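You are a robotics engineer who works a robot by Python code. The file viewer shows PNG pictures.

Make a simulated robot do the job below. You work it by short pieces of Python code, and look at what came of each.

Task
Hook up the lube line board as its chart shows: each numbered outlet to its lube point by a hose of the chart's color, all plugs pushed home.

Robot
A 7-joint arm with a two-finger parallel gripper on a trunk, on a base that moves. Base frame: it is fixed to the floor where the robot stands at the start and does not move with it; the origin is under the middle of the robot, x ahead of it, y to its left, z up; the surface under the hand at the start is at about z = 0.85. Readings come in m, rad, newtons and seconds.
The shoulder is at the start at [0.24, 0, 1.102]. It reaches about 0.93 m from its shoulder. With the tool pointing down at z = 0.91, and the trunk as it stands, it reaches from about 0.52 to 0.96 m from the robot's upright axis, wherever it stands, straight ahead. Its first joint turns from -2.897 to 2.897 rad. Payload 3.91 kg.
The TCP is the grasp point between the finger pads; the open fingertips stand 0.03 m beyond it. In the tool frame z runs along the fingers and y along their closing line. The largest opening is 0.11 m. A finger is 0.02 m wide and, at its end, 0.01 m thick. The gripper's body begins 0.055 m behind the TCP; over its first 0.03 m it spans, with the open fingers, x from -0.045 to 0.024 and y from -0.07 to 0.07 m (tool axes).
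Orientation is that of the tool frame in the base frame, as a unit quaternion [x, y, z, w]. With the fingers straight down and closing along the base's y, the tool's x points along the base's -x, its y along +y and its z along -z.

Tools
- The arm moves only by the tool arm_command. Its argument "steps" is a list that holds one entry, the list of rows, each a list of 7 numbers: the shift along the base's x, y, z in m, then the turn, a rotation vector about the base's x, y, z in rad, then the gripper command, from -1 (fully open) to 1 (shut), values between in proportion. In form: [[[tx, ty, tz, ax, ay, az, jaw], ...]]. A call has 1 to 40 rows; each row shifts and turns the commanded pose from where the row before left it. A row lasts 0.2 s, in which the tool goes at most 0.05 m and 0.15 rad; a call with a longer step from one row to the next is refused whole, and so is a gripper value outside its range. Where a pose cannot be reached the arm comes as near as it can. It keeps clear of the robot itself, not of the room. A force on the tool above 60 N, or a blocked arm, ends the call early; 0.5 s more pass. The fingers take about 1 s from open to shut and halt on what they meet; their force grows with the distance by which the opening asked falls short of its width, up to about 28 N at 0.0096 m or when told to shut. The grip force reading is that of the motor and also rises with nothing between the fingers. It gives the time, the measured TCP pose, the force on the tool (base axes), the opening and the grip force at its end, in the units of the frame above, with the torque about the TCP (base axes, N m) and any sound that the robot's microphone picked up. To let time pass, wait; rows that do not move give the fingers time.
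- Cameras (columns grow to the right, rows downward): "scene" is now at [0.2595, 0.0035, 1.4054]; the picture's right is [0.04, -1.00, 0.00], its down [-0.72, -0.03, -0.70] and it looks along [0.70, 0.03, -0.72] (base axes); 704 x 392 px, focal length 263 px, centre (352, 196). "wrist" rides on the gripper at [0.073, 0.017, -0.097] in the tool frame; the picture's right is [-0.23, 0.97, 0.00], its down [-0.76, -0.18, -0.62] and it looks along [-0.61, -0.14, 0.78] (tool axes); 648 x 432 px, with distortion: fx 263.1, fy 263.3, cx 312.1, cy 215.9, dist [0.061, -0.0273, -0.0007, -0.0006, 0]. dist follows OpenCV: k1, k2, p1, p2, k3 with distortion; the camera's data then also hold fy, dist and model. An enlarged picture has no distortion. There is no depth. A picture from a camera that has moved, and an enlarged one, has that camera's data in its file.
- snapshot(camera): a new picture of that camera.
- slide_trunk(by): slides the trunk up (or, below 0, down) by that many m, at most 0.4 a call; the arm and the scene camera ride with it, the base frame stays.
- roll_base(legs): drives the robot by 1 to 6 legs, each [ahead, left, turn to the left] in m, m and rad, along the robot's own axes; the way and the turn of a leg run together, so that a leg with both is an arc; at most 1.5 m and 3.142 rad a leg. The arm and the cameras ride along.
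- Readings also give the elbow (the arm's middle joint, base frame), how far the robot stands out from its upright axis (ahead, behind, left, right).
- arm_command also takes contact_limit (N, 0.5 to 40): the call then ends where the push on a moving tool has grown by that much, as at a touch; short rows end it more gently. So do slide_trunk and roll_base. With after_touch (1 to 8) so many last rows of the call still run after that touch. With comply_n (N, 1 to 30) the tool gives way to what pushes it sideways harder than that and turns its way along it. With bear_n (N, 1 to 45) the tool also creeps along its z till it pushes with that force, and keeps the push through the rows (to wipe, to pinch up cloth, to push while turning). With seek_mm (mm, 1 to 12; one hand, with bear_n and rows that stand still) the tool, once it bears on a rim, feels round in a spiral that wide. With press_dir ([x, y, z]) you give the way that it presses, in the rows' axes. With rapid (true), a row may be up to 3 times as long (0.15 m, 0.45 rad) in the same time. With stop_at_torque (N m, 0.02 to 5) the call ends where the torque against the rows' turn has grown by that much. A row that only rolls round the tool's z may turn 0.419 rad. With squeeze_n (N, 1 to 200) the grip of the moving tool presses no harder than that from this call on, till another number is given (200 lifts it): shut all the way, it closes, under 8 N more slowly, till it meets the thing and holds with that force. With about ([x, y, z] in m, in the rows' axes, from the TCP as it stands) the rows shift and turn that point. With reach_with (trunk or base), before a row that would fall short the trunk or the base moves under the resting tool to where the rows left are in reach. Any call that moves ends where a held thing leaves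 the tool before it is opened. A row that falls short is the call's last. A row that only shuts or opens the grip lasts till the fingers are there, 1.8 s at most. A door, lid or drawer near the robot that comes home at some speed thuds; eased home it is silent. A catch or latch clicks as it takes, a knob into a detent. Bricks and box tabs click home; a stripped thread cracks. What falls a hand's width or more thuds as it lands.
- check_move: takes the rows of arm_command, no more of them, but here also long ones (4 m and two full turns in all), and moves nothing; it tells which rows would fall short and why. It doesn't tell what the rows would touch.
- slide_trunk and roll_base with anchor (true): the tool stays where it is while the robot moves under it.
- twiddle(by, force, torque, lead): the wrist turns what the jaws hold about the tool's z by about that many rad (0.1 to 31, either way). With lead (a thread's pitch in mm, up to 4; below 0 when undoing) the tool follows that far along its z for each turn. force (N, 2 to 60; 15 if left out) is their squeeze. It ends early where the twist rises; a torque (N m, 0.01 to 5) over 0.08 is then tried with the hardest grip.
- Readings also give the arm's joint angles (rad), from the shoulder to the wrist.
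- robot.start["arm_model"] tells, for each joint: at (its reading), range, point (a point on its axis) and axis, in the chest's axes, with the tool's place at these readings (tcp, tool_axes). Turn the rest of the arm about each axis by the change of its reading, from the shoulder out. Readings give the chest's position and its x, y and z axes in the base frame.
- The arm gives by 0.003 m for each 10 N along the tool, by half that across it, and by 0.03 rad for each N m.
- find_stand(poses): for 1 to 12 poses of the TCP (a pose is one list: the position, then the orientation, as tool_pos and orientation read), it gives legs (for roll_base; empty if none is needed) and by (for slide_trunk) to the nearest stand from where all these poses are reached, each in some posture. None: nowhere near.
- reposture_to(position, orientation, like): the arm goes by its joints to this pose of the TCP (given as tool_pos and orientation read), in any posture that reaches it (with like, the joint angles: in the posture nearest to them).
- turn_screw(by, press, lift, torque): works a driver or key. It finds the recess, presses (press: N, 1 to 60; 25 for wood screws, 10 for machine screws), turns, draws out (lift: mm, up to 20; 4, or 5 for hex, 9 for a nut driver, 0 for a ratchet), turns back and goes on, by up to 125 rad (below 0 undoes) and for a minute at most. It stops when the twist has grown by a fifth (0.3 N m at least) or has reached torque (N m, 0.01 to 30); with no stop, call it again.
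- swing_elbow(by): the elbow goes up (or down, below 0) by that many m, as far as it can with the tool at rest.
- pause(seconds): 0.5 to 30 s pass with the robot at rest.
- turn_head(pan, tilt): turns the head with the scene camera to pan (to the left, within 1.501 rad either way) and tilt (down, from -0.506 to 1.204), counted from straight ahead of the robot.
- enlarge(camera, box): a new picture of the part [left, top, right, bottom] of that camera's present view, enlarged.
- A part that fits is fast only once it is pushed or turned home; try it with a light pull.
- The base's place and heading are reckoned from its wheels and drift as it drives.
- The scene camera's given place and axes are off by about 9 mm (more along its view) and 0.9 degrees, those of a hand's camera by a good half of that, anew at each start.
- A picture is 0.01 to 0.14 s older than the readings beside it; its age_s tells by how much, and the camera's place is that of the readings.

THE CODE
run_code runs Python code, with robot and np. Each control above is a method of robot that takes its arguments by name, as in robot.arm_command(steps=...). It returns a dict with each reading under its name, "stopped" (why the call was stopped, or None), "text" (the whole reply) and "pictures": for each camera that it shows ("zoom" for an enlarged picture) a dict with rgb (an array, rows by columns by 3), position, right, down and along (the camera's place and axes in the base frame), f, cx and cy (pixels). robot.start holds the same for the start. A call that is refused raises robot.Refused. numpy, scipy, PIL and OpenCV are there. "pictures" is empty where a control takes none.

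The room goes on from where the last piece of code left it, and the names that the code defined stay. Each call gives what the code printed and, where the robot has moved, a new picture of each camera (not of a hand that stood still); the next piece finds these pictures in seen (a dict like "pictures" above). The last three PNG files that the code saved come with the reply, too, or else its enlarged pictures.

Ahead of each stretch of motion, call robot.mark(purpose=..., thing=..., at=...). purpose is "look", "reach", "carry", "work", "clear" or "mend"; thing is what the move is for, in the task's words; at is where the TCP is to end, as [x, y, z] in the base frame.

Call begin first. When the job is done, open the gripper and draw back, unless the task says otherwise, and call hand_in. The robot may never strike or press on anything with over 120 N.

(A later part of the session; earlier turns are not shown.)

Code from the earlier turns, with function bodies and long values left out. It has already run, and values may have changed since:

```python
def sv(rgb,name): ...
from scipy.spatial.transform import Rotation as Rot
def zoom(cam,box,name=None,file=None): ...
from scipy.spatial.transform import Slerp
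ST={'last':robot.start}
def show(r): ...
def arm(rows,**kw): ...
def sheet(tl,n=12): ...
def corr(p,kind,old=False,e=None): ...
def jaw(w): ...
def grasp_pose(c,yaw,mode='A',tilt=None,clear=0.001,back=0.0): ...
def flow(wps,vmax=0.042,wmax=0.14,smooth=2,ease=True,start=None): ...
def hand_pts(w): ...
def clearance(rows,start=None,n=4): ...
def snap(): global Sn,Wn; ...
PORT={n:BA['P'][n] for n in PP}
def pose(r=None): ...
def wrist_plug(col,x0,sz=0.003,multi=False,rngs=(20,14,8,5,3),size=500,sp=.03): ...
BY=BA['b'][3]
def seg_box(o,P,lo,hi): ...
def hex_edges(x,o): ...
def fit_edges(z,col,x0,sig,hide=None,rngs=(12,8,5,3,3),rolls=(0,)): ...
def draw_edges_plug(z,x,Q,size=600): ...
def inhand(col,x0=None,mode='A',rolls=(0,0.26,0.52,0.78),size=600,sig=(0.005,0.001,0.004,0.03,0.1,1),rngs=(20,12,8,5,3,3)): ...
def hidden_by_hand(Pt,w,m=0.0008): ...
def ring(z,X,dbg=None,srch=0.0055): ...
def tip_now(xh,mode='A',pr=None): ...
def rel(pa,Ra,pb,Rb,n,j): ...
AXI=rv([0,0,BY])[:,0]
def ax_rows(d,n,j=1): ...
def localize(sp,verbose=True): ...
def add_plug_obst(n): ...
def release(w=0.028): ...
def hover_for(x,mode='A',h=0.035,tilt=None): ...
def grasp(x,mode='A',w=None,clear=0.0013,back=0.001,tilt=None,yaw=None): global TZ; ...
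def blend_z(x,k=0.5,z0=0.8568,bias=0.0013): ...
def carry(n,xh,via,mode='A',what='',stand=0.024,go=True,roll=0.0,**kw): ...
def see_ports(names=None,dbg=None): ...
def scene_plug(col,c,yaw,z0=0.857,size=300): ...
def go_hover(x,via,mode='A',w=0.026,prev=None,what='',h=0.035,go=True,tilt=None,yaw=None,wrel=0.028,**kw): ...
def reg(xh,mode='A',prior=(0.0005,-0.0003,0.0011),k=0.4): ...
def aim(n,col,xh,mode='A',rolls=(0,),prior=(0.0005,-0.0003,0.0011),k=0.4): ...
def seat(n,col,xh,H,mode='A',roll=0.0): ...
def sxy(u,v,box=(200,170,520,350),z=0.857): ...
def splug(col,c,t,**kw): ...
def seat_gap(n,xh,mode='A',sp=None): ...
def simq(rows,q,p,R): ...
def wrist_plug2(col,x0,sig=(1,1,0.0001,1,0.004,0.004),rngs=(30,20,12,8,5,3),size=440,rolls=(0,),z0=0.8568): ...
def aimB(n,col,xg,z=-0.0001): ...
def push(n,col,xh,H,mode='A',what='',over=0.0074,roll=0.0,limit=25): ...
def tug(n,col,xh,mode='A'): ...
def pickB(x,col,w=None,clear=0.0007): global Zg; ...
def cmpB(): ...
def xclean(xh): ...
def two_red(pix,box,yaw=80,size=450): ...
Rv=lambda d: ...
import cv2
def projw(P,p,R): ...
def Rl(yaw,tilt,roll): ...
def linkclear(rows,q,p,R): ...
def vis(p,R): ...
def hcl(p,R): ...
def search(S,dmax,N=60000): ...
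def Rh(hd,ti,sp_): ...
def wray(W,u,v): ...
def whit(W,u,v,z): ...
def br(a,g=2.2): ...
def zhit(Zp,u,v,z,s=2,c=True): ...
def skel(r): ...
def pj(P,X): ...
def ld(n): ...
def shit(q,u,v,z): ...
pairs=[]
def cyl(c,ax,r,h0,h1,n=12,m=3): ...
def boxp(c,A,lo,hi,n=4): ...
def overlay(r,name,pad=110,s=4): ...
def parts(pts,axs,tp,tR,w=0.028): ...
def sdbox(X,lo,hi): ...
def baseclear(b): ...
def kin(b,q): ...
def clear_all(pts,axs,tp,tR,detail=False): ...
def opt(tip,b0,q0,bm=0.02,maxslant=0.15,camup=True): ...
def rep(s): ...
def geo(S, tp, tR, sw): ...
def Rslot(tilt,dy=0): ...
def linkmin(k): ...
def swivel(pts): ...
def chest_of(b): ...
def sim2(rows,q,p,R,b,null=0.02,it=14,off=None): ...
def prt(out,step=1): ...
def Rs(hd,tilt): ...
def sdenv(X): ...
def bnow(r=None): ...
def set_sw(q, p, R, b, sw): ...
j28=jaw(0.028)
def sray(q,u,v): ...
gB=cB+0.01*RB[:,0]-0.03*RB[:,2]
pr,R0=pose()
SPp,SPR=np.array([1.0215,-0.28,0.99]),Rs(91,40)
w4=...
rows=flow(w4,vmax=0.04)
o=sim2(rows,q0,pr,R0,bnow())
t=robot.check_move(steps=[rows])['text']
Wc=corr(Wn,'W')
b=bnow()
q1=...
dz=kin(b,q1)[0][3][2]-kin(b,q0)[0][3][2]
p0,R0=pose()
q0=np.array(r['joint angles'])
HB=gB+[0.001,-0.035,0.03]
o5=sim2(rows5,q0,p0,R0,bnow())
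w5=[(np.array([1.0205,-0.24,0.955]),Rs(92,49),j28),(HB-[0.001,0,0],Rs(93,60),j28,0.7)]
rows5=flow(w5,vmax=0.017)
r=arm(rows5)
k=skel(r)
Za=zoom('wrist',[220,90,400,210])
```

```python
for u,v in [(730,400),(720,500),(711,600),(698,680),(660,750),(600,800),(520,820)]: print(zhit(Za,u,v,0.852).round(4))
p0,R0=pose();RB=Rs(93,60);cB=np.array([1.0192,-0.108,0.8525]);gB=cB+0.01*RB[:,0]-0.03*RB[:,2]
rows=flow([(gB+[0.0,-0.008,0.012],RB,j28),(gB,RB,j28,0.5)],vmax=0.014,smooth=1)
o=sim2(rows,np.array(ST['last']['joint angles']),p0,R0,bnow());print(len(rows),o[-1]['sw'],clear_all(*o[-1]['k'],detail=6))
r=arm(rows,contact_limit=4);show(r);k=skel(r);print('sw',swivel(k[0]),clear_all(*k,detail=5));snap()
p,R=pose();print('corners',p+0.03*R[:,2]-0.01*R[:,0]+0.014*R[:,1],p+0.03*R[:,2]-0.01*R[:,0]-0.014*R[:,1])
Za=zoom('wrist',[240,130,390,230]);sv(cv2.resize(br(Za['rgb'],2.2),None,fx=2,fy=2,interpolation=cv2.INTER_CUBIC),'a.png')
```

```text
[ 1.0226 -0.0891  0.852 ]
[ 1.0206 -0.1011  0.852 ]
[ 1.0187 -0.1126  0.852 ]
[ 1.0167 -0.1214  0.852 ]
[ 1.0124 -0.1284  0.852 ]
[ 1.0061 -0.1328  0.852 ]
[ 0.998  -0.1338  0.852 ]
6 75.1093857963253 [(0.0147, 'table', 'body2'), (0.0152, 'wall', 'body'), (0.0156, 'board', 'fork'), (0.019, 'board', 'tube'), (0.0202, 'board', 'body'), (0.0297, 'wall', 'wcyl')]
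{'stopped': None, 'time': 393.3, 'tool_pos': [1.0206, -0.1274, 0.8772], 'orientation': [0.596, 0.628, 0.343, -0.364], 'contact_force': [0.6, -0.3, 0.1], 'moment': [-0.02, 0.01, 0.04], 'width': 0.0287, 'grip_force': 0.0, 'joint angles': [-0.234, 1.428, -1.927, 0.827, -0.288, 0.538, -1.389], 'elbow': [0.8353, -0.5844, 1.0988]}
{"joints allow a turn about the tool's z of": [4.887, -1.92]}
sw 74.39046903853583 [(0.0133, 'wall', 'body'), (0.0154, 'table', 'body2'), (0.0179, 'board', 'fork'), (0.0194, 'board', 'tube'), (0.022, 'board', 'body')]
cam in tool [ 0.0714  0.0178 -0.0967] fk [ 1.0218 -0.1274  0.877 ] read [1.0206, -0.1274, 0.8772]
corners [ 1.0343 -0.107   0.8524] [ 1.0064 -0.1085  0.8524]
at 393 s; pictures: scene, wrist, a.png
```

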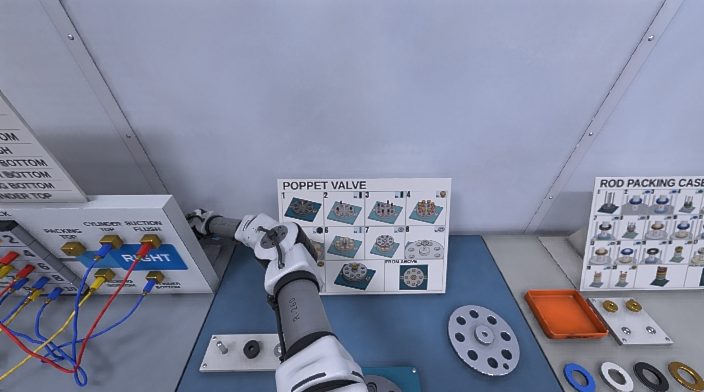

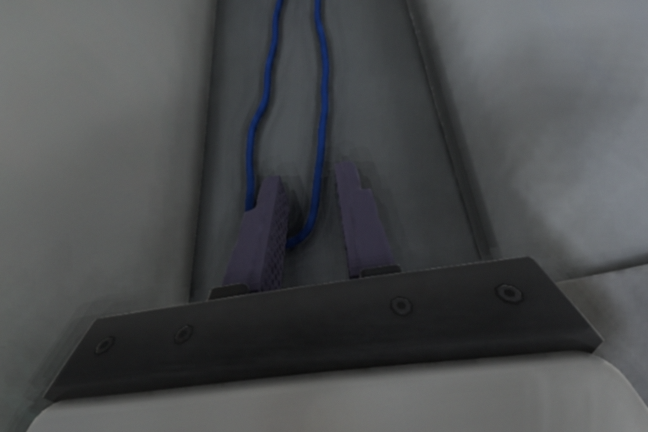

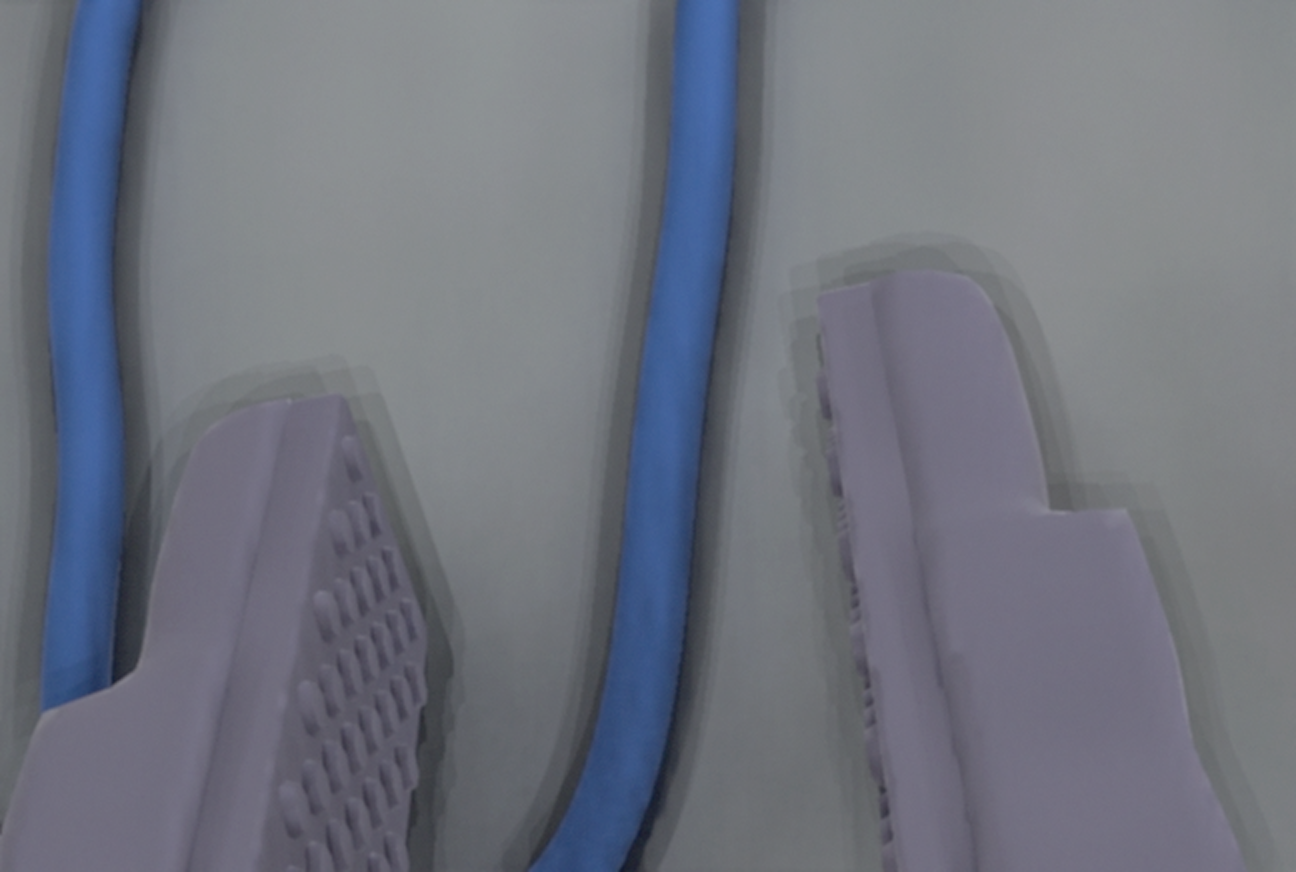

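```python
r=arm([[0,0,-0.0005,0,0,0,j28]]*9,contact_limit=1.5);show(r)
p,R=pose();print('corner',p+0.03*R[:,2]-0.01*R[:,0])
f=r['contact_force'][2]
if r['stopped']:
    up=max(0.0,min(0.0012,f*0.00025+0.0002));r=arm([[0,0,up,0,0,0,j28],[0,0,0,0,0,0,1]]);print('up',up,'width',r['width'],r['grip_force'],r['contact_force'])
snap()
Za=zoom('wrist',[240,130,390,230]);sv(cv2.resize(br(Za['rgb'],2.2),None,fx=2,fy=2,interpolation=cv2.INTER_CUBIC),'a.png')
```

```text
{'stopped': "stopped in row 9: the force on the tool changed by as much as was asked; the commanded pose now lies on the row's line, as far along as the tool got", 'time': 396.1, 'tool_pos': [1.0216, -0.1267, 0.8735], 'orientation': [0.596, 0.628, 0.344, -0.364], 'contact_force': [0.4, -0.1, 1.8], 'moment': [0.02, -0.04, -0.01], 'width': 0.0287, 'grip_force': 0.0, 'joint angles': [-0.237, 1.419, -1.923, 0.82, -0.29, 0.538, -1.396], 'elbow': [0.8343, -0.5832, 1.0967]}
{"joints allow a turn about the tool's z of": [4.887, -1.92], 'stopped in row 9': "the force on the tool changed by as much as was asked; the commanded pose now lies on the row's line, as far along as the tool got"}
corner [ 1.0204 -0.1057  0.8499]
up 0.0006500000000000001 width 0.0036 27.4 [0.8, 0.3, 0.6]
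cam in tool [ 0.0716  0.0168 -0.0975] fk [ 1.0211 -0.127   0.874 ] read [1.0214, -0.127, 0.8753]
at 398 s; pictures: scene, wrist, a.png
```

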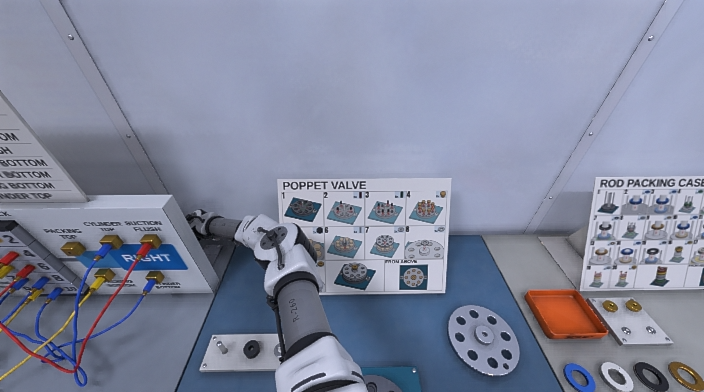

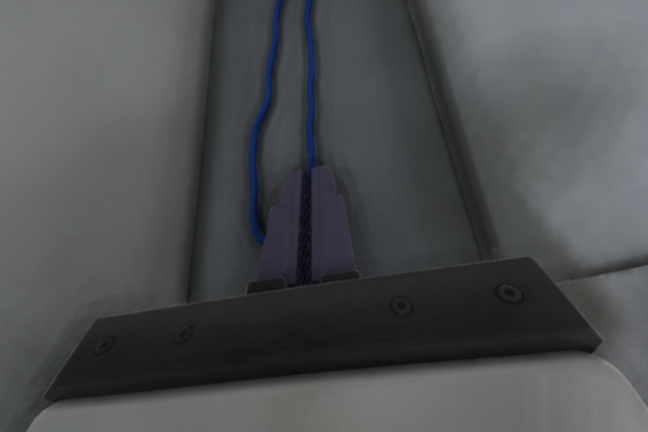

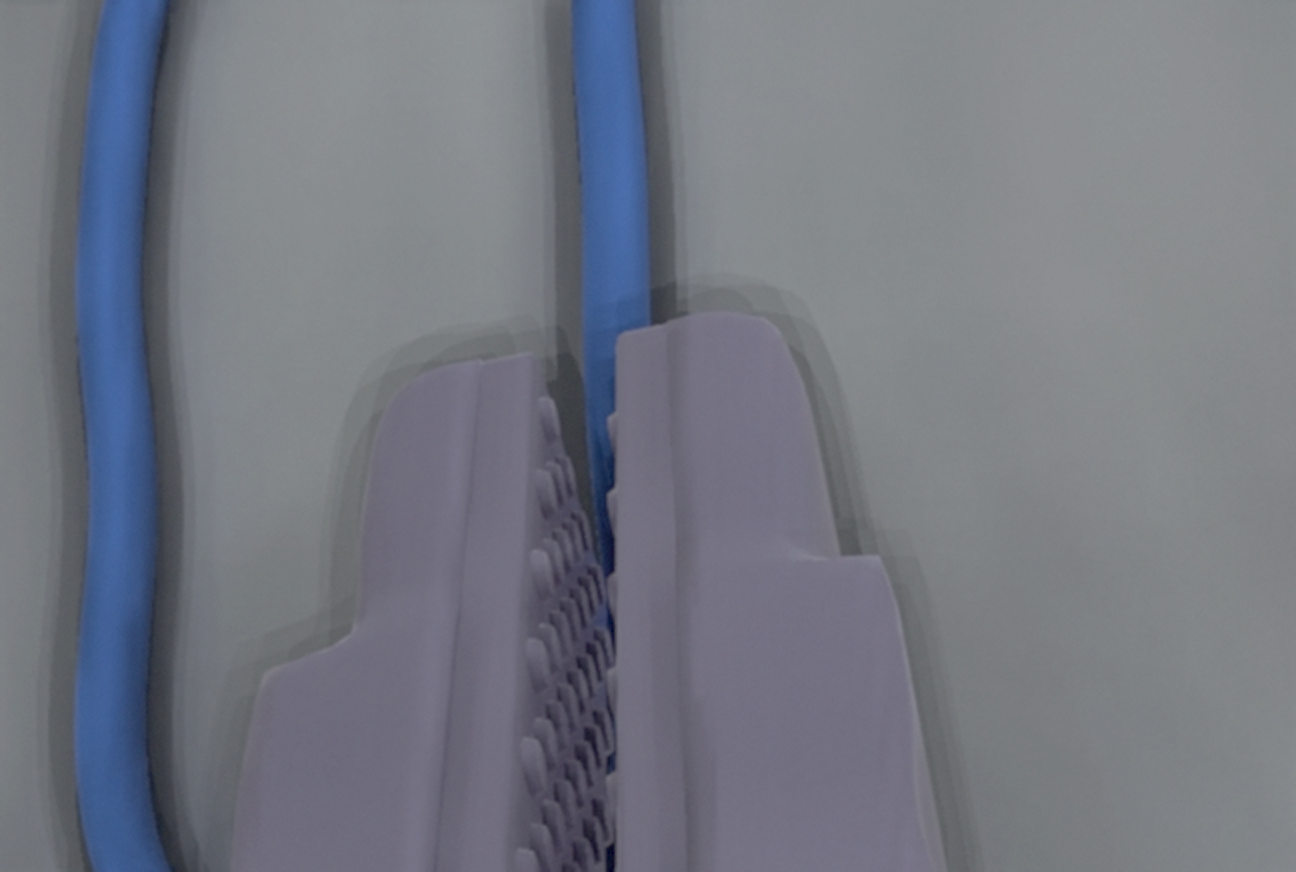

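```python
b=bnow();p0,R0=pose();q0=np.array(ST['last']['joint angles'])
wo=[(np.array([1.020,-0.142,0.887]),Rs(93,60),1,0.35),(np.array([1.020,-0.17,0.907]),Rs(93,60),1,0.5),(np.array([1.0205,-0.24,0.955]),Rs(92,49),1,0.6),(np.array([1.021,-0.285,0.995]),Rs(91,41),1,0.6),(np.array([1.019,-0.355,1.07]),Rs(90,39),1,0.65),(np.array([1.005,-0.41,1.17]),Rs(88,40),1,0.55),(np.array([0.98,-0.455,1.26]),Rs(84,42),1,0.55)]
rows=flow(wo,vmax=0.033);o=sim2(rows,q0,p0,R0,b);prt(o,3);print(len(rows),min(x_['cl'][0] for x_ in o));t=robot.check_move(steps=[rows])['text'];print(t)
if t.startswith('every row') and min(x_['cl'][0][0] for x_ in o)>0.011:
    robot.mark(purpose='carry',thing='blue hose, from behind the board to the table in front of it',at=[0.56,0.25,0.89])
    r=arm(rows);show(r);k=skel(r);print('sw',swivel(k[0]));snap()
    sv(zoom('scene',[100,100,400,330])['rgb'],'a.png')
```

```text
0 [ 1.021 -0.132  0.877] sw 75 e 0.000 [-0.22  1.43 -1.93  0.85 -0.3   0.53 -1.39] [(0.014, 'wall', 'body'), (0.0152, 'table', 'body2')]
3 [ 1.02  -0.161  0.901] sw 73 e 0.000 [-0.1   1.5  -1.95  1.03 -0.32  0.48 -1.33] [(0.0155, 'wall', 'body'), (0.0199, 'board', 'body')]
6 [ 1.02  -0.208  0.933] sw 64 e 0.000 [-0.    1.67 -2.04  1.22 -0.35  0.47 -1.19] [(0.0163, 'wall', 'body'), (0.0196, 'board', 'body')]
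9 [ 1.021 -0.255  0.968] sw 56 e 0.000 [ 0.06  1.86 -2.11  1.35 -0.38  0.51 -1.04] [(0.0175, 'wall', 'body'), (0.0194, 'board', 'body')]
12 [ 1.021 -0.299  1.01 ] sw 51 e 0.000 [ 0.13  2.   -2.11  1.44 -0.42  0.6  -0.93] [(0.0189, 'board', 'body'), (0.0191, 'wall', 'body')]
15 [ 1.019 -0.342  1.057] sw 52 e 0.000 [ 0.27  2.07 -2.02  1.52 -0.45  0.67 -0.89] [(0.0214, 'wall', 'body'), (0.0232, 'board', 'body')]
18 [ 1.014 -0.373  1.104] sw 55 e 0.000 [ 0.39  2.12 -1.9   1.57 -0.49  0.75 -0.83] [(0.0269, 'wall', 'body'), (0.0364, 'wall', 'wcyl')]
21 [ 1.008 -0.399  1.151] sw 59 e 0.000 [ 0.5   2.14 -1.76  1.6  -0.52  0.83 -0.77] [(0.0338, 'wall', 'body'), (0.0448, 'wall', 'wcyl')]
24 [ 0.997 -0.424  1.198] sw 63 e 0.000 [ 0.61  2.15 -1.62  1.63 -0.57  0.91 -0.69] [(0.0447, 'wall', 'body'), (0.0587, 'wall', 'wcyl')]
27 [ 0.984 -0.447  1.244] sw 68 e 0.000 [ 0.71  2.14 -1.46  1.65 -0.61  0.99 -0.6 ] [(0.0587, 'wall', 'body'), (0.0764, 'wall', 'cam')]
29 [ 0.98  -0.455  1.26 ] sw 72 e 0.000 [ 0.73  2.11 -1.4   1.65 -0.65  1.03 -0.55] [(0.0633, 'wall', 'body'), (0.0808, 'wall', 'cam')]
30 (0.014, 'wall', 'body')
every row is in reach
{'stopped': None, 'time': 404.4, 'tool_pos': [0.9793, -0.4537, 1.2593], 'orientation': [0.694, 0.626, 0.264, -0.238], 'contact_force': [0.1, 0.0, 1.0], 'moment': [0.01, -0.02, -0.02], 'width': 0.0035, 'grip_force': 27.8, 'joint angles': [0.665, 1.925, -1.239, 1.648, -0.909, 1.173, -0.389], 'elbow': [0.7794, -0.8801, 1.3008]}
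{"joints allow a turn about the tool's z of": [3.491, -2.793]}
sw 86.9576811438734
cam in tool [ 0.0732  0.0172 -0.0972] fk [ 0.9791 -0.4518  1.26  ] read [0.9793, -0.4537, 1.2593]
at 405 s; pictures: scene, wrist, a.png
```

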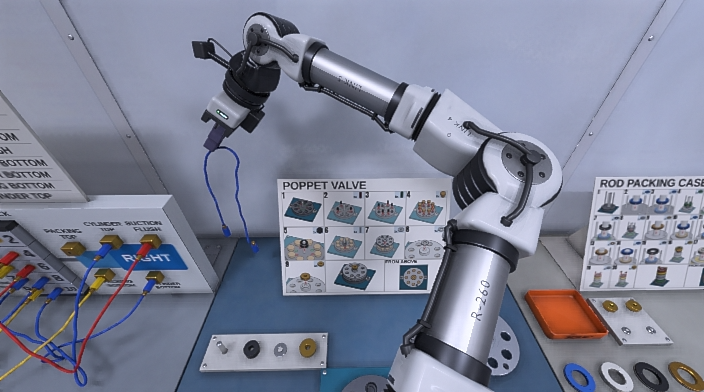

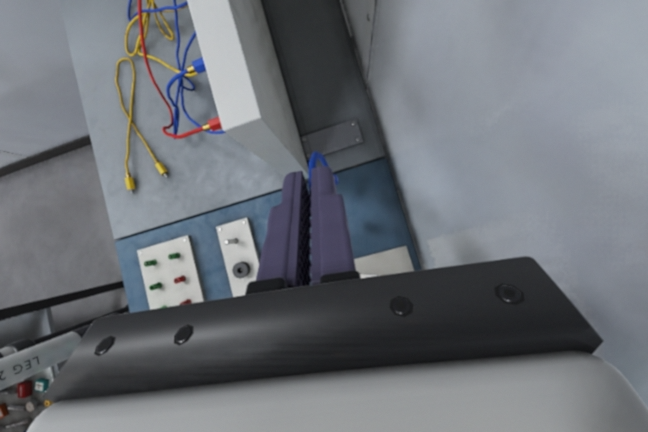

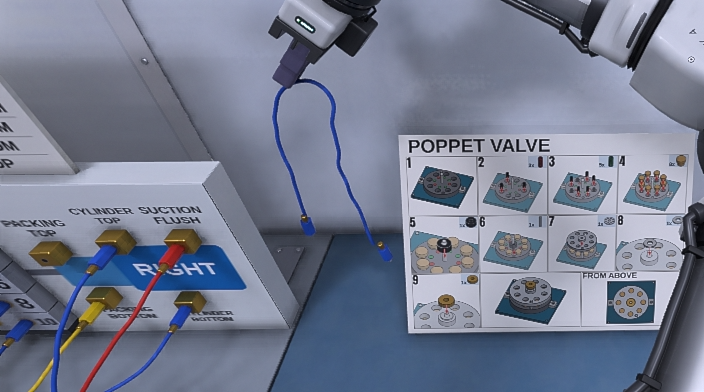

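```python
Wc=corr(Wn,'W')
for nm,u,v in [('Y1',130,183),('Y2',161,168),('loop l',117,68),('loop apex',124,58),('loop r',133,68),('old yellow',127,45),('old blue',129,15)]: print(nm,whit(Wc,u,v,0.854).round(3))
b=bnow();p0,R0=pose();q0=np.array(ST['last']['joint angles'])
w=[(np.array([0.90,-0.46,1.30]),Rs(65,38),1),(np.array([0.83,-0.52,1.33]),Rs(35,32),1),(np.array([0.815,-0.585,1.335]),Rs(8,27),1)]
rows=flow(w,vmax=0.025,wmax=0.1,smooth=3);o=sim2(rows,q0,p0,R0,b);prt(o,4);t=robot.check_move(steps=[rows])['text'];print(len(rows),t)
if t.startswith('every row'):
    r=arm(rows);show(r);print('sw',swivel(skel(r)[0]),r['stands out'])
    if r['width']>0.002:
        r=robot.roll_base(legs=[[-0.147,0.149,0],[-0.112,0.552,0.015]]);ST['last']=r;print(r['text'])
    snap()
```

```text
Y1 [ 0.554 -0.238  0.854]
Y2 [ 0.633 -0.228  0.854]
loop l [0.589 0.023 0.854]
loop apex [0.611 0.039 0.854]
loop r [0.627 0.009 0.854]
old yellow [0.626 0.065 0.854]
old blue [0.648 0.13  0.854]
0 [ 0.975 -0.455  1.262] sw 87 e 0.000 [ 0.68  1.93 -1.23  1.67 -0.92  1.17 -0.36] [(0.0684, 'wall', 'body'), (0.0855, 'wall', 'cam')]
4 [ 0.907 -0.463  1.296] sw 78 e 0.000 [ 0.83  2.09 -1.09  1.9  -0.99  1.13  0.13] [(0.1453, 'wall', 'body'), (0.1524, 'wall', 'cam')]
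8 [ 0.851 -0.502  1.321] sw 73 e 0.000 [ 0.96  2.16 -0.88  2.03 -1.06  1.32  0.63] [(0.166, 'valve', 'upper'), (0.205, 'wall', 'cam')]
12 [ 0.823 -0.552  1.332] sw 74 e 0.000 [ 1.    2.16 -0.75  2.06 -1.08  1.58  1.02] [(0.1664, 'valve', 'upper'), (0.2266, 'items', 'upper')]
16 [ 0.815 -0.585  1.335] sw 75 e 0.000 [ 1.02  2.15 -0.72  2.06 -1.08  1.73  1.22] [(0.1662, 'valve', 'upper'), (0.2264, 'items', 'upper')]
17 every row is in reach
{'stopped': None, 'time': 411.9, 'tool_pos': [0.8146, -0.5826, 1.3354], 'orientation': [0.97, 0.065, 0.233, -0.016], 'contact_force': [-1.1, 0.4, -0.9], 'moment': [-0.01, 0.04, -0.03], 'width': 0.0036, 'grip_force': 28.3, 'joint angles': [0.976, 2.129, -0.721, 2.065, -1.103, 1.763, 1.251], 'elbow': [0.6798, -0.9254, 1.378]}
{"joints allow a turn about the tool's z of": [1.745, -4.363]}
sw 77.10965224596411 [0.596, 0.34, 0.34, 0.34]
time: 418.0
tool_pos: [0.5556, 0.1127, 1.3347]
orientation: [0.97, 0.072, 0.233, -0.018]
contact_force: [-0.6, 0.2, 0.0]
moment: [0.02, 0.0, -0.01]
width: 0.0036
grip_force: 28.2
joint angles: [0.977, 2.128, -0.719, 2.065, -1.103, 1.763, 1.25]
elbow: [0.4259, -0.2328, 1.3789]
trunk travel left (down, up): [-0.68, 0.002]
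robot x, y, heading: [0.0013, -0.0077, 0.014]
stands out: [0.596, 0.34, 0.34, 0.34]
chest position: [0.1392, -0.0074, 1.1645]
chest axes: [[0.9999, 0.0136, -0.0002], [-0.0136, 0.9999, -0.0001], [0.0002, 0.0001, 1.0]]
head pan, tilt: [0.002, 0.681]
cam in tool [ 0.0718  0.0178 -0.0968] fk [0.5543 0.1137 1.3343] read [0.5556, 0.1127, 1.3347]
at 418 s; pictures: scene, wrist
```

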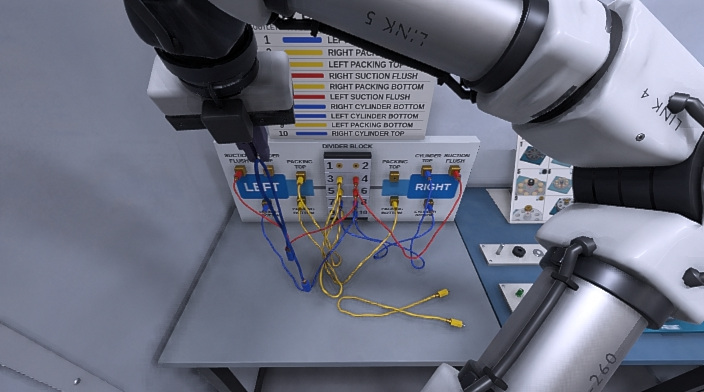

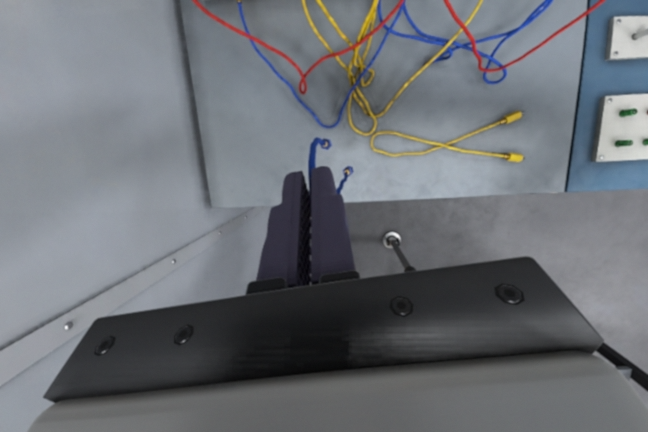

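```python
Wc=corr(Wn,'W');Sc=corr(Sn,'S')
def tri(a,bb):
    A=np.zeros((3,3));B=np.zeros(3)
    for o,d in [(Sc['position'],sray(Sc,*a)),(Wc['position'],wray(Wc,*bb))]:
        d=d/np.linalg.norm(d);M=np.eye(3)-np.outer(d,d);A+=M;B+=M@o
    return np.linalg.solve(A,B)
print('short',tri((291,252),(326,143)),'long',tri((307,287),(348,172)),'red low',tri((292,240),(302,92)),'blue low',tri((305,290),(328,126)))
for nm,u,v in [('Y1',516,157),('Y2',513,118),('loop',373,143),('loop f',392,156),('old yellow',362,135),('old blue',328,126),('table fl',211,207),('table fr',565,191)]: print(nm,whit(Wc,u,v,0.853).round(3))
# open ports as seen by the head camera against the map
for n in ['1','2','LCT','RPT']: print(n,PORT[n],pj(Sc,PORT[n])[0])
Zs=zoom('scene',[250,140,420,200]);q=corr(Zs,'S');im=cv2.resize(Zs['rgb'],None,fx=2,fy=2,interpolation=cv2.INTER_CUBIC)
for n in ['1','2','LCT','RPT']:
    u,v=(pj(q,PORT[n])[0][0]*2+0.5).astype(int);cv2.drawMarker(im,(int(u),int(v)),(255,0,0),0,14,1)
sv(im,'a.png')
print(AXI)
```

```text
short [0.6041 0.1144 1.0668] long [0.5597 0.0823 1.0139] red low [0.6897 0.1448 1.0026] blue low [0.6526 0.1178 0.8481]
Y1 [ 0.564 -0.262  0.853]
Y2 [ 0.64  -0.248  0.853]
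loop [0.611 0.023 0.853]
loop f [ 0.581 -0.018  0.853]
old yellow [0.629 0.046 0.853]
old blue [0.652 0.118 0.853]
table fl [0.484 0.406 0.853]
table fr [ 0.49  -0.361  0.853]
1 [0.8845 0.0316 1.0877] [[338.5566 166.3432]]
2 [ 0.8847 -0.0144  1.0877] [[355.2204 166.396 ]]
LCT [0.8837 0.2338 1.0644] [[267.0026 173.0607]]
RPT [ 0.8855 -0.1264  1.0447] [[394.0968 179.1591]]
[1.     0.0051 0.    ]
at 421 s; pictures: a.png
```

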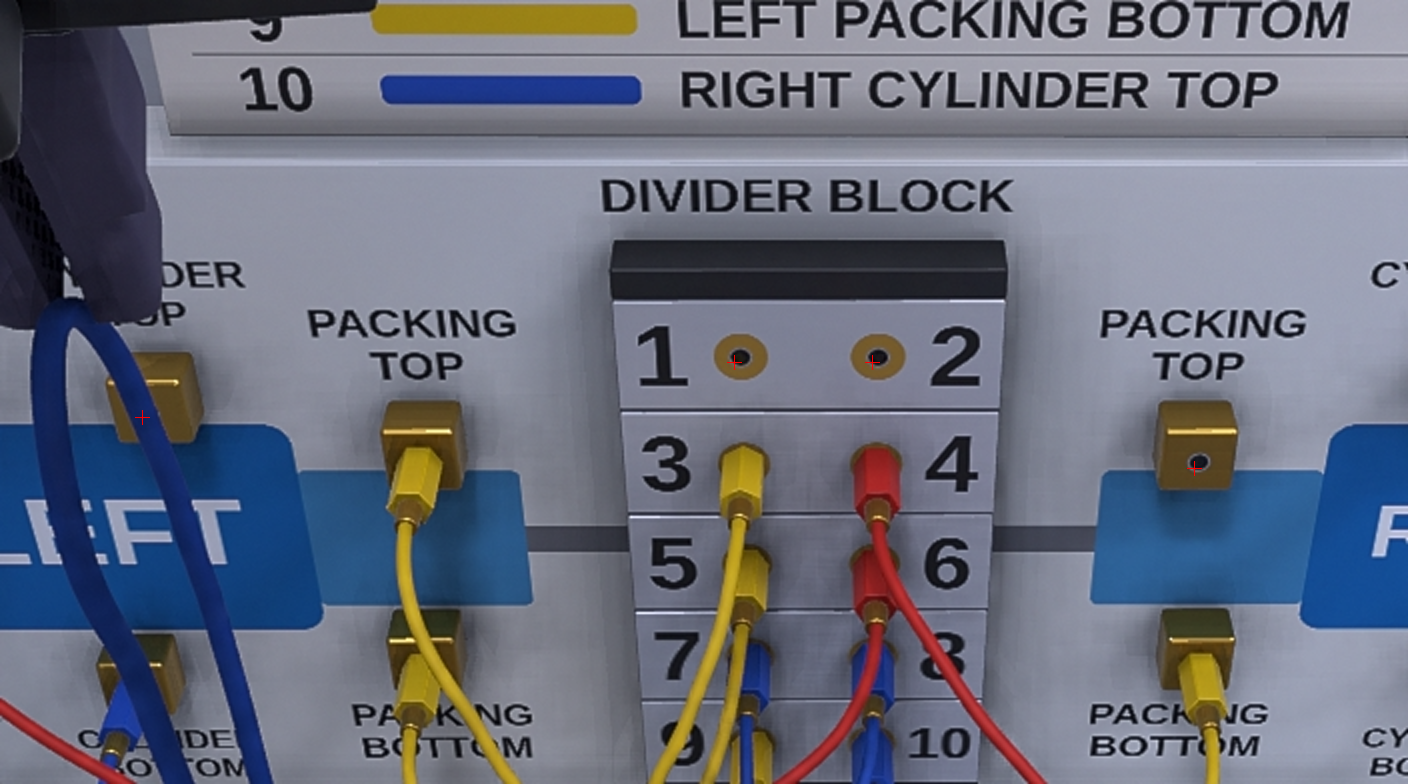

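```python
tri2=tri
def tri(rays):
    A=np.zeros((3,3));B=np.zeros(3);Ms=[]
    for o,d in rays:
        d=np.array(d,float)/np.linalg.norm(d);M=np.eye(3)-np.outer(d,d);A+=M;B+=M@o;Ms.append((M,o))
    X=np.linalg.solve(A,B);return X,[float(np.linalg.norm(M@(X-o))) for M,o in Ms]
import types
mine=set('Z Rl S W P Rs cyl boxp parts geo kin opt rep pa pu pn pL SP HP vis search L1 L2 SW MAP NOW E0 E1 ld pj skel br sray shit whit wray zhit q d a b c k o w t f im sel pairs fs views obs cand last WP wj Wc Sc Rg RY RB RD LP LR PRE DRV HY HB strip rng res r1 r2 Rc_t c_t projw linkclear Rh Rb ENV LEGS sdbox sdenv Z1 Z2 Z3 Z4 Z5 W0 Za Zb Zc Zs tri A B nn R p pts axs tp tR uv dd n u v z x out rows wps jo jw j28 j34 prt sim2 swivel set_sw bnow overlay sols dz pr q0 q1 ims al ps'.split())
def gl(code):
    import dis;s={i.argval for i in dis.get_instructions(code) if i.opname=='LOAD_GLOBAL'}
    for c_ in code.co_consts:
        if isinstance(c_,types.CodeType): s|=gl(c_)
    return s
todo=['blend_z','grasp','inhand','reg','carry','aim','seat','release','go_hover','wrist_plug','splug','snap','flow','clearance','seat_gap','tug','push','localize','see_ports','hover_for','grasp_pose'];done=set()
while todo:
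    n_=todo.pop()
    if n_ in done: continue
    done.add(n_);g_=gl(globals()[n_].__code__)
    if g_&mine: print(n_,g_&mine)
    todo+=[m for m in g_ if isinstance(globals().get(m),types.FunctionType) and globals()[m].__module__==flow.__module__ and m not in mine]
print([ (n,r['time']) for r,n in pairs[-4:]])
old=corr(ld(pairs[-3][1]),'S');new=corr(robot.snapshot(camera='scene')['pictures']['scene'],'S')
def ortho(q,O,U,V,nu,nv,s):
    uu,vv=np.meshgrid(np.arange(nu),np.arange(nv));X=np.array(O)+uu.reshape(-1,1)*s*np.array(U)+vv.reshape(-1,1)*s*np.array(V)
    uv=pj(q,X)[0]-0.5;return cv2.remap(q['rgb'],uv[:,0].reshape(nv,nu).astype(np.float32),uv[:,1].reshape(nv,nu).astype(np.float32),cv2.INTER_CUBIC)
tiles=[]
for nm,O,U,V,nu,nv in [('board R',[0.906,-0.16,1.13],[0,-1,0],[0,0,-1],180,110),('board mid',[0.906,0.10,1.155],[0,-1,0],[0,0,-1],180,30),('bolt plate',[0.82,-0.33,0.858],[0,-1,0],[-1,0,0],130,130),('table fl',[0.53,0.45,0.85],[0,-1,0],[-1,0,0],150,90)]:
    A_=ortho(old,O,U,V,nu,nv,0.001);B_=ortho(new,O,U,V,nu,nv,0.001);g1,g2=[cv2.cvtColor(i,cv2.COLOR_RGB2GRAY).astype(np.float32) for i in (A_,B_)]
    try:
        cc,M=cv2.findTransformECC(g1,g2,np.eye(2,3,dtype=np.float32),cv2.MOTION_TRANSLATION,(3,200,1e-6),None,9);print(nm,round(cc,2),(M[0,2]*np.array(U)+M[1,2]*np.array(V)).round(1))
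    except Exception as e: print(nm,'no match')
    T_=np.zeros((130,360,3),np.uint8);T_[:nv,:nu]=A_;T_[:nv,180:180+nu]=B_;tiles.append(T_)
sv(cv2.resize(sheet(tiles,2),None,fx=2,fy=2),'a.png')
```

```text
zoom {'Z'}
seat_gap {'tri'}
[('1062_scene', 318.3), ('1072_scene', 325.7), ('1088_scene', 328.9), ('1094_scene', 329.8)]
board R 0.98 [ 0.  -0.6  2.2]
board mid 0.95 [ 0.  -2.3  1.9]
bolt plate 0.99 [ 4.1 -2.9  0. ]
table fl 0.94 [ 0.4 -4.   0. ]
at 424 s; pictures: a.png
```

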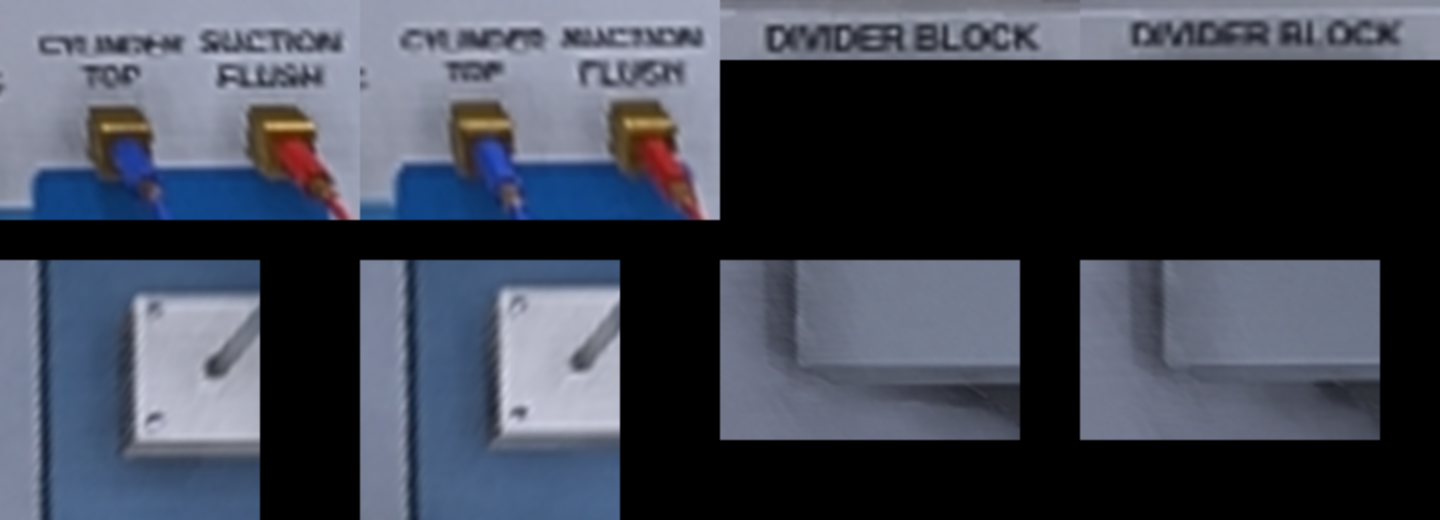

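```python
PORT_OLD={k_:np.array(v_) for k_,v_ in PORT.items()};BY_OLD=BY
def shiftmap(X): X=np.array(X,float);return X+[0.003-0.004*X[1],-0.0056+0.004*X[0],0]
for k_ in PORT: PORT[k_]=shiftmap(PORT_OLD[k_])
BY=BY_OLD+0.003;AXI=np.array([np.cos(BY),np.sin(BY),0]);add_plug_obst('LSF')
chn=np.array(ST['last']['chest position']);Rcn=np.array(ST['last']['chest axes']).T
b=bnow();p0,R0=pose();q0=np.array(ST['last']['joint angles'])
w=[(np.array([0.535,0.11,1.215]),Rs(8,27),1),(np.array([0.533,0.125,1.175]),Rs(8,27),1,0.7),(np.array([0.535,0.285,1.015]),Rs(3,27),1),(np.array([0.56,0.312,0.965]),Rs(-3,28),1),(np.array([0.615,0.315,0.905]),Rs(-8,30),1,0.8),(np.array([0.625,0.315,0.89]),Rs(-8,30),1,0.6)]
rows=flow(w,vmax=0.026,smooth=2);o=sim2(rows,q0,p0,R0,b);prt(o,4);t=robot.check_move(steps=[rows])['text'];print(len(rows),t,clearance(rows))
print('max y of links',max(max(X[:,1].max() for X in parts(*x_['k']).values()) for x_ in o))
if t.startswith('every row'):
    robot.mark(purpose='carry',thing='blue hose, to the free left front of the table',at=[0.625,0.315,0.89])
    r=arm(rows);show(r);snap();sv(zoom('scene',[170,230,490,390])['rgb'],'a.png')
```

```text
0 [0.553 0.111 1.328] sw 78 e 0.000 [ 0.98  2.11 -0.72  2.09 -1.11  1.77  1.26] [(0.3093, 'chart', 'cam'), (0.3452, 'table', 'upper')]
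4 [0.538 0.11  1.236] sw 78 e 0.000 [ 0.99  2.   -0.81  2.35 -1.2   1.66  1.41] [(0.3234, 'chart', 'cam'), (0.3443, 'table', 'upper')]
8 [0.533 0.138 1.162] sw 74 e 0.000 [ 0.89  1.99 -1.    2.48 -1.35  1.56  1.59] [(0.3286, 'chart', 'cam'), (0.3406, 'table', 'body2')]
12 [0.534 0.209 1.091] sw 70 e 0.000 [ 0.57  2.01 -1.32  2.46 -1.56  1.52  1.88] [(0.2695, 'table', 'body2'), (0.279, 'table', 'body')]
16 [0.537 0.279 1.019] sw 71 e 0.000 [ 0.25  1.92 -1.6   2.33 -1.76  1.53  2.07] [(0.1978, 'table', 'body2'), (0.2073, 'table', 'body')]
20 [0.577 0.313 0.946] sw 72 e 0.000 [ 0.11  1.79 -1.81  2.14 -1.93  1.52  2.17] [(0.1229, 'table', 'body2'), (0.1329, 'table', 'body')]
24 [0.623 0.315 0.893] sw 73 e 0.000 [ 0.09  1.71 -1.91  2.   -2.05  1.47  2.16] [(0.0686, 'table', 'body2'), (0.0791, 'table', 'body')]
25 [0.625 0.315 0.89 ] sw 73 e 0.000 [ 0.09  1.7  -1.92  1.99 -2.06  1.47  2.15] [(0.0651, 'table', 'body2'), (0.0756, 'table', 'body')]
26 every row is in reach [('table', (0.009, 25)), ('wall', (0.0115, 25)), ('plugLSF', (0.1739, 25)), ('plugLCB', (0.1902, 25))]
max y of links 0.3819924591825612
{'stopped': None, 'time': 433.2, 'tool_pos': [0.6244, 0.3155, 0.8915], 'orientation': [0.964, -0.067, 0.258, 0.019], 'contact_force': [-0.1, 0.4, 0.7], 'moment': [-0.03, -0.01, 0.02], 'width': 0.0036, 'grip_force': 28.1, 'joint angles': [0.096, 1.672, -1.883, 1.993, -2.07, 1.508, 2.131], 'elbow': [0.6014, -0.0052, 1.1827]}
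{"joints allow a turn about the tool's z of": [1.396, -5.236]}
cam in tool [ 0.0716  0.0181 -0.0945] fk [0.6248 0.3169 0.8908] read [0.6244, 0.3155, 0.8915]
at 433 s; pictures: scene, wrist, a.png
```

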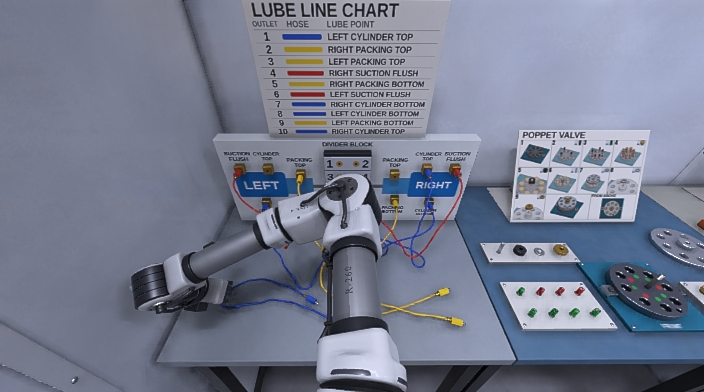

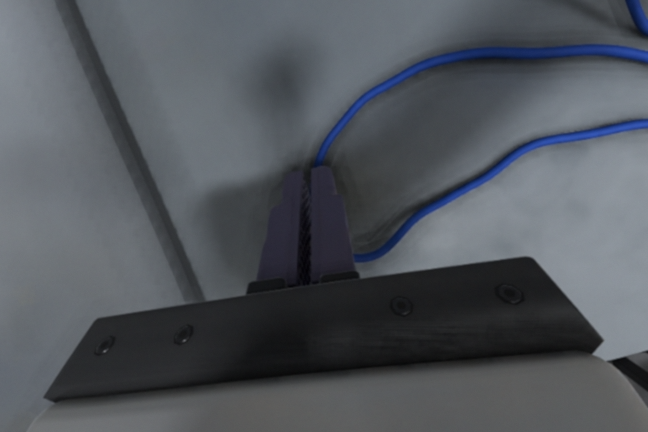

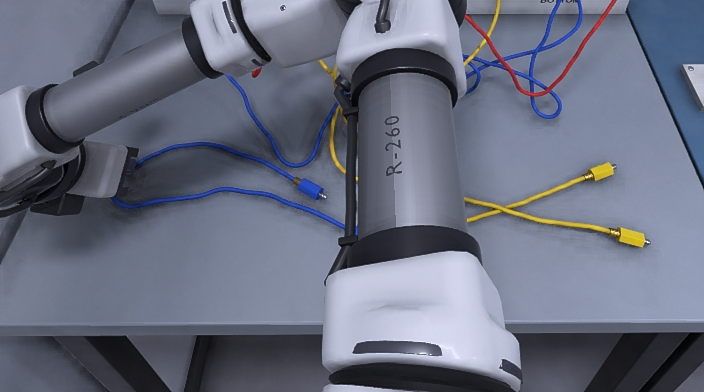

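```python
Zs=zoom('scene',[270,265,350,325]);q=corr(Zs,'S');sv(cv2.resize(Zs['rgb'],None,fx=2,fy=2,interpolation=cv2.INTER_CUBIC),'a.png')
Zs2=zoom('scene',[200,170,520,350]);sv(Zs2['rgb'],'b.png')
```

```text
at 433 s; pictures: a.png, b.png
```

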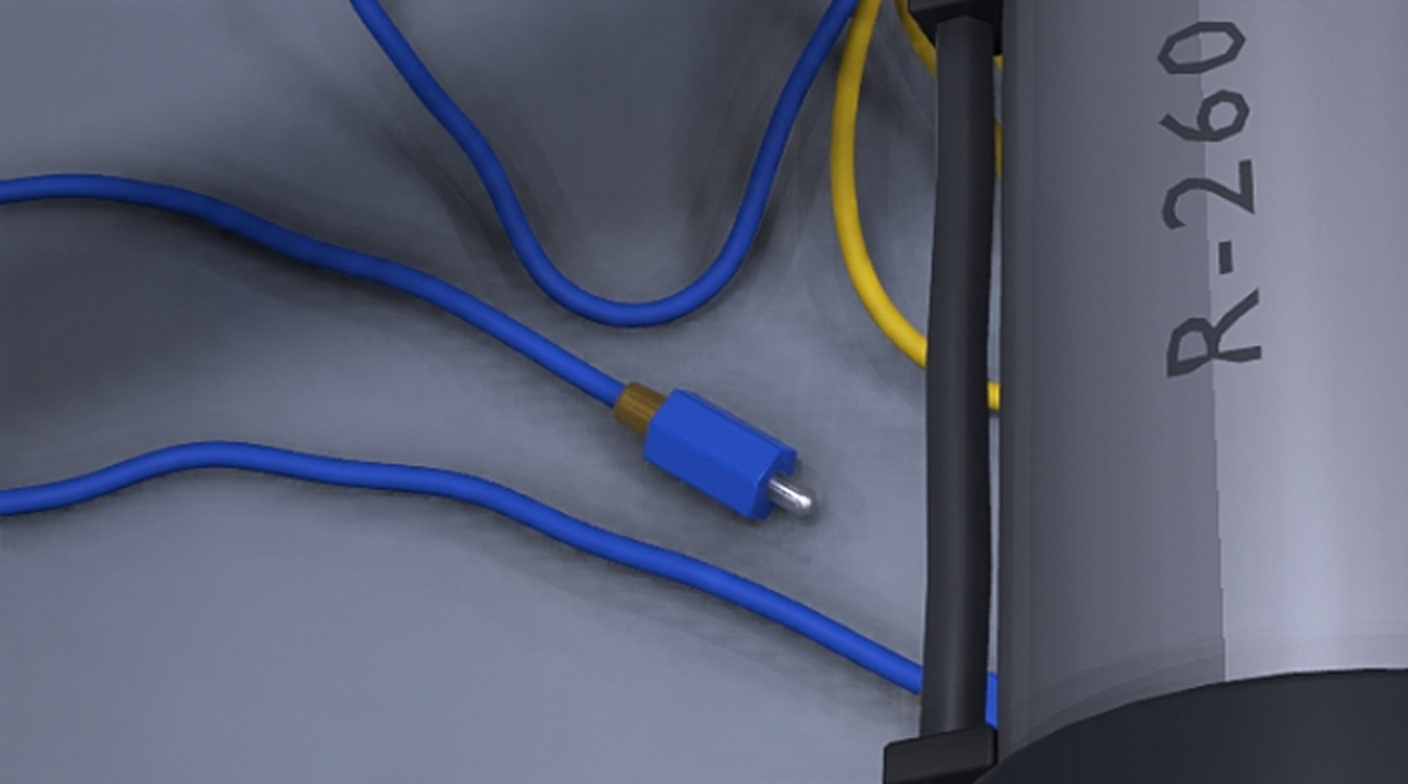

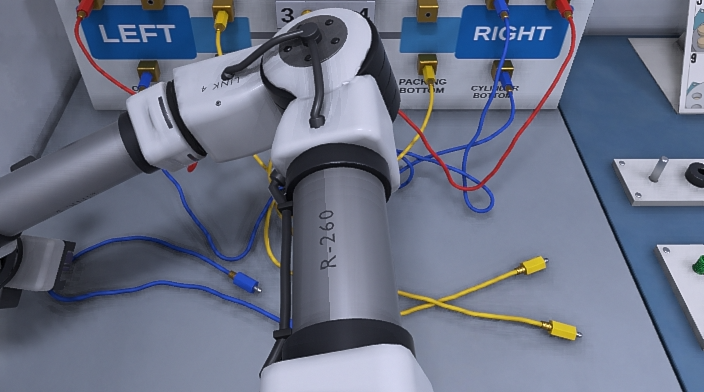

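```python
def sh2(u,v,z): return shit(q,u/2,v/2,z)
for nm,u,v,z in [('B short',720,455,0.857),('tip',812,503,0.857),('long strand',720,588,0.853),('long strand2',900,675,0.854),('long rear',992,700,0.857),('old blue',635,314,0.852),('old yel',925,357,0.852)]: print(nm,sh2(u,v,z).round(4))
c_=sh2(720,455,0.857);t_=sh2(812,503,0.857);xs=np.array([*c_,np.arctan2(t_[1]-c_[1],t_[0]-c_[0]),0,0]);print(np.degrees(xs[3]))
# red hose 6 -> LSF from the two pictures at the last stop
for a_,b_ in [((292,240),(302,92)),((281,227),(262,45)),((312,226),(345,48))]: print(tri2(a_,b_).round(3))
RED=np.array([[0.835,0.31,1.06],[0.79,0.29,1.03],[0.74,0.2,1.005],[0.69,0.145,1.0],[0.735,0.09,1.0],[0.79,0.01,0.99],[0.835,-0.015,1.0]]);REDP=np.vstack([np.linspace(RED[i],RED[i+1],8) for i in range(len(RED)-1)])
def redclear(p,R,w=0.028):
    X=hand_pts(w)@R.T+p;return np.linalg.norm(X[:,None]-REDP[None],axis=2).min()
for yw in (-120,-110,-100,-90):
    gp,gR=grasp_pose(c_,np.radians(yw));print(yw,[round(redclear(gp+[0,0,h],gR),3) for h in (0,0.035,0.07)])
```

```text
B short [0.617  0.0952 0.857 ]
tip [0.6074 0.0765 0.857 ]
long strand [0.5926 0.0925 0.853 ]
long strand2 [0.5758 0.0573 0.854 ]
long rear [0.5699 0.0399 0.857 ]
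old blue [0.6498 0.1168 0.852 ]
old yel [0.6408 0.0579 0.852 ]
-117.157336813388
[0.69  0.145 1.003]
[0.779 0.207 0.955]
[0.74  0.089 1.005]
-120 [np.float64(0.007), np.float64(0.012), np.float64(0.002)]
-110 [np.float64(0.004), np.float64(0.003), np.float64(0.005)]
-100 [np.float64(0.008), np.float64(0.021), np.float64(0.011)]
-90 [np.float64(0.014), np.float64(0.021), np.float64(0.017)]
at 433 s; pictures: none, as the robot has not moved
```

```python
p0,R0=pose();xl=np.array([0.566,0.029,0.857,np.radians(-113),0,0]);hp,hR,gp=hover_for(xl,'A',0.04)
Rm=Slerp([0,1],Rot.from_matrix(np.array([R0,hR])))
j20=jaw(0.02);j26=jaw(0.026)
wps=[(p0+[-0.015,-0.012,0.045],R0,j20,0.7),(np.array([0.575,0.22,0.985]),Rm(0.2).as_matrix(),j26),(np.array([0.565,0.09,0.985]),Rm(0.75).as_matrix(),j26),(hp+[0,0,0.03],hR,j26),(hp,hR,j26,0.6)]
j_=ST['jaw'];ST['jaw']=j20;rows=flow(wps,vmax=0.036);ST['jaw']=j_
o=sim2(rows,np.array(ST['last']['joint angles']),p0,R0,bnow());print(len(rows),clearance(rows),'red',min(redclear(x_['p'],x_['R']) for x_ in o),o[-1]['q'].round(2),max(x_['q'][3] for x_ in o))
t=robot.check_move(steps=[rows])['text'];print(t)
if t.startswith('every row'):
    robot.mark(purpose='clear',thing='blue hose, laid on the table',at=list(map(float,wps[0][0])));release(0.02)
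    robot.mark(purpose='reach',thing='blue hose plug for outlet 1',at=list(map(float,gp)))
    r=arm(rows);show(r);snap()
```

```text
18 [('wall', (0.0135, 0)), ('table', (0.0145, 0)), ('plugLPT', (0.1565, 17)), ('plugLPB', (0.1699, 17))] red 0.027704643194380693 [ 0.67  1.77 -1.85  2.15 -1.41  1.73  0.28] 2.2967625620090444
every row is in reach
{'stopped': None, 'time': 437.8, 'tool_pos': [0.5728, 0.0463, 0.9229], 'orientation': [0.807, 0.531, -0.216, 0.143], 'contact_force': [-0.3, -1.0, 0.4], 'moment': [0.02, -0.03, 0.01], 'width': 0.0253, 'grip_force': 0.1, 'joint angles': [0.658, 1.772, -1.857, 2.145, -1.401, 1.728, 0.286], 'elbow': [0.5434, -0.1921, 1.2222]}
{"joints allow a turn about the tool's z of": [2.793, -3.316]}
cam in tool [ 0.0716  0.0174 -0.0942] fk [0.5729 0.0456 0.9236] read [0.5728, 0.0463, 0.9229]
at 438 s; pictures: scene, wrist
```

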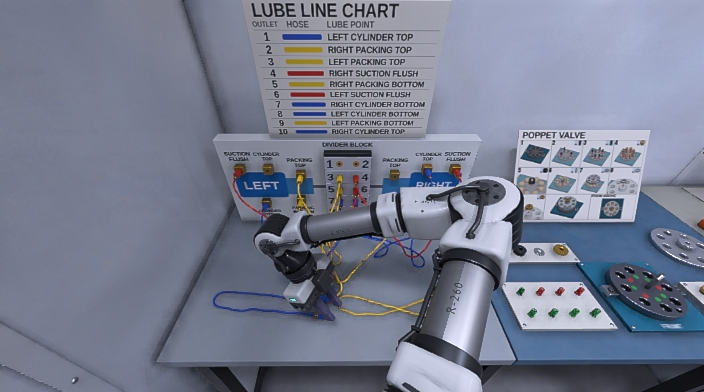

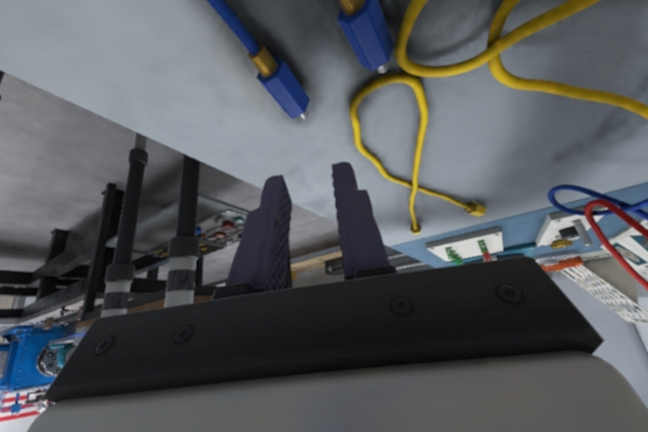

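```python
Wc=corr(Wn,'W')
def guess(cu,tu):
    c_=whit(Wc,*cu,0.857);t_=whit(Wc,*tu,0.857);return np.array([*c_,np.arctan2(t_[1]-c_[1],t_[0]-c_[0]),0,0])
g1=guess((284,88),(303,117));g2=guess((364,33),(383,70));print(g1,g2)
x,im1=wrist_plug('B',g1,size=440);x2b,im2=wrist_plug('B',g2,size=440);sv(np.hstack([im1,im2]),'a.png')
for nm,u,v in [('yloop',353,110),('yloop apex',395,79),('old yel',402,55)]: print(nm,whit(Wc,u,v,0.852).round(3))
```

```text
[ 0.5757  0.0599  0.857  -1.77    0.      0.    ] [ 0.6192  0.0591  0.857  -1.5626  0.      0.    ]
plug 0.154 220 [0.5747 0.0578 0.8553] [-97.3   0.4   2.1]
plug 0.088 254 [0.6197 0.0552 0.853 ] [-90.7   3.3   0.4]
yloop [0.595 0.017 0.852]
yloop apex [0.622 0.022 0.852]
old yel [0.629 0.033 0.852]
at 438 s; pictures: a.png
```

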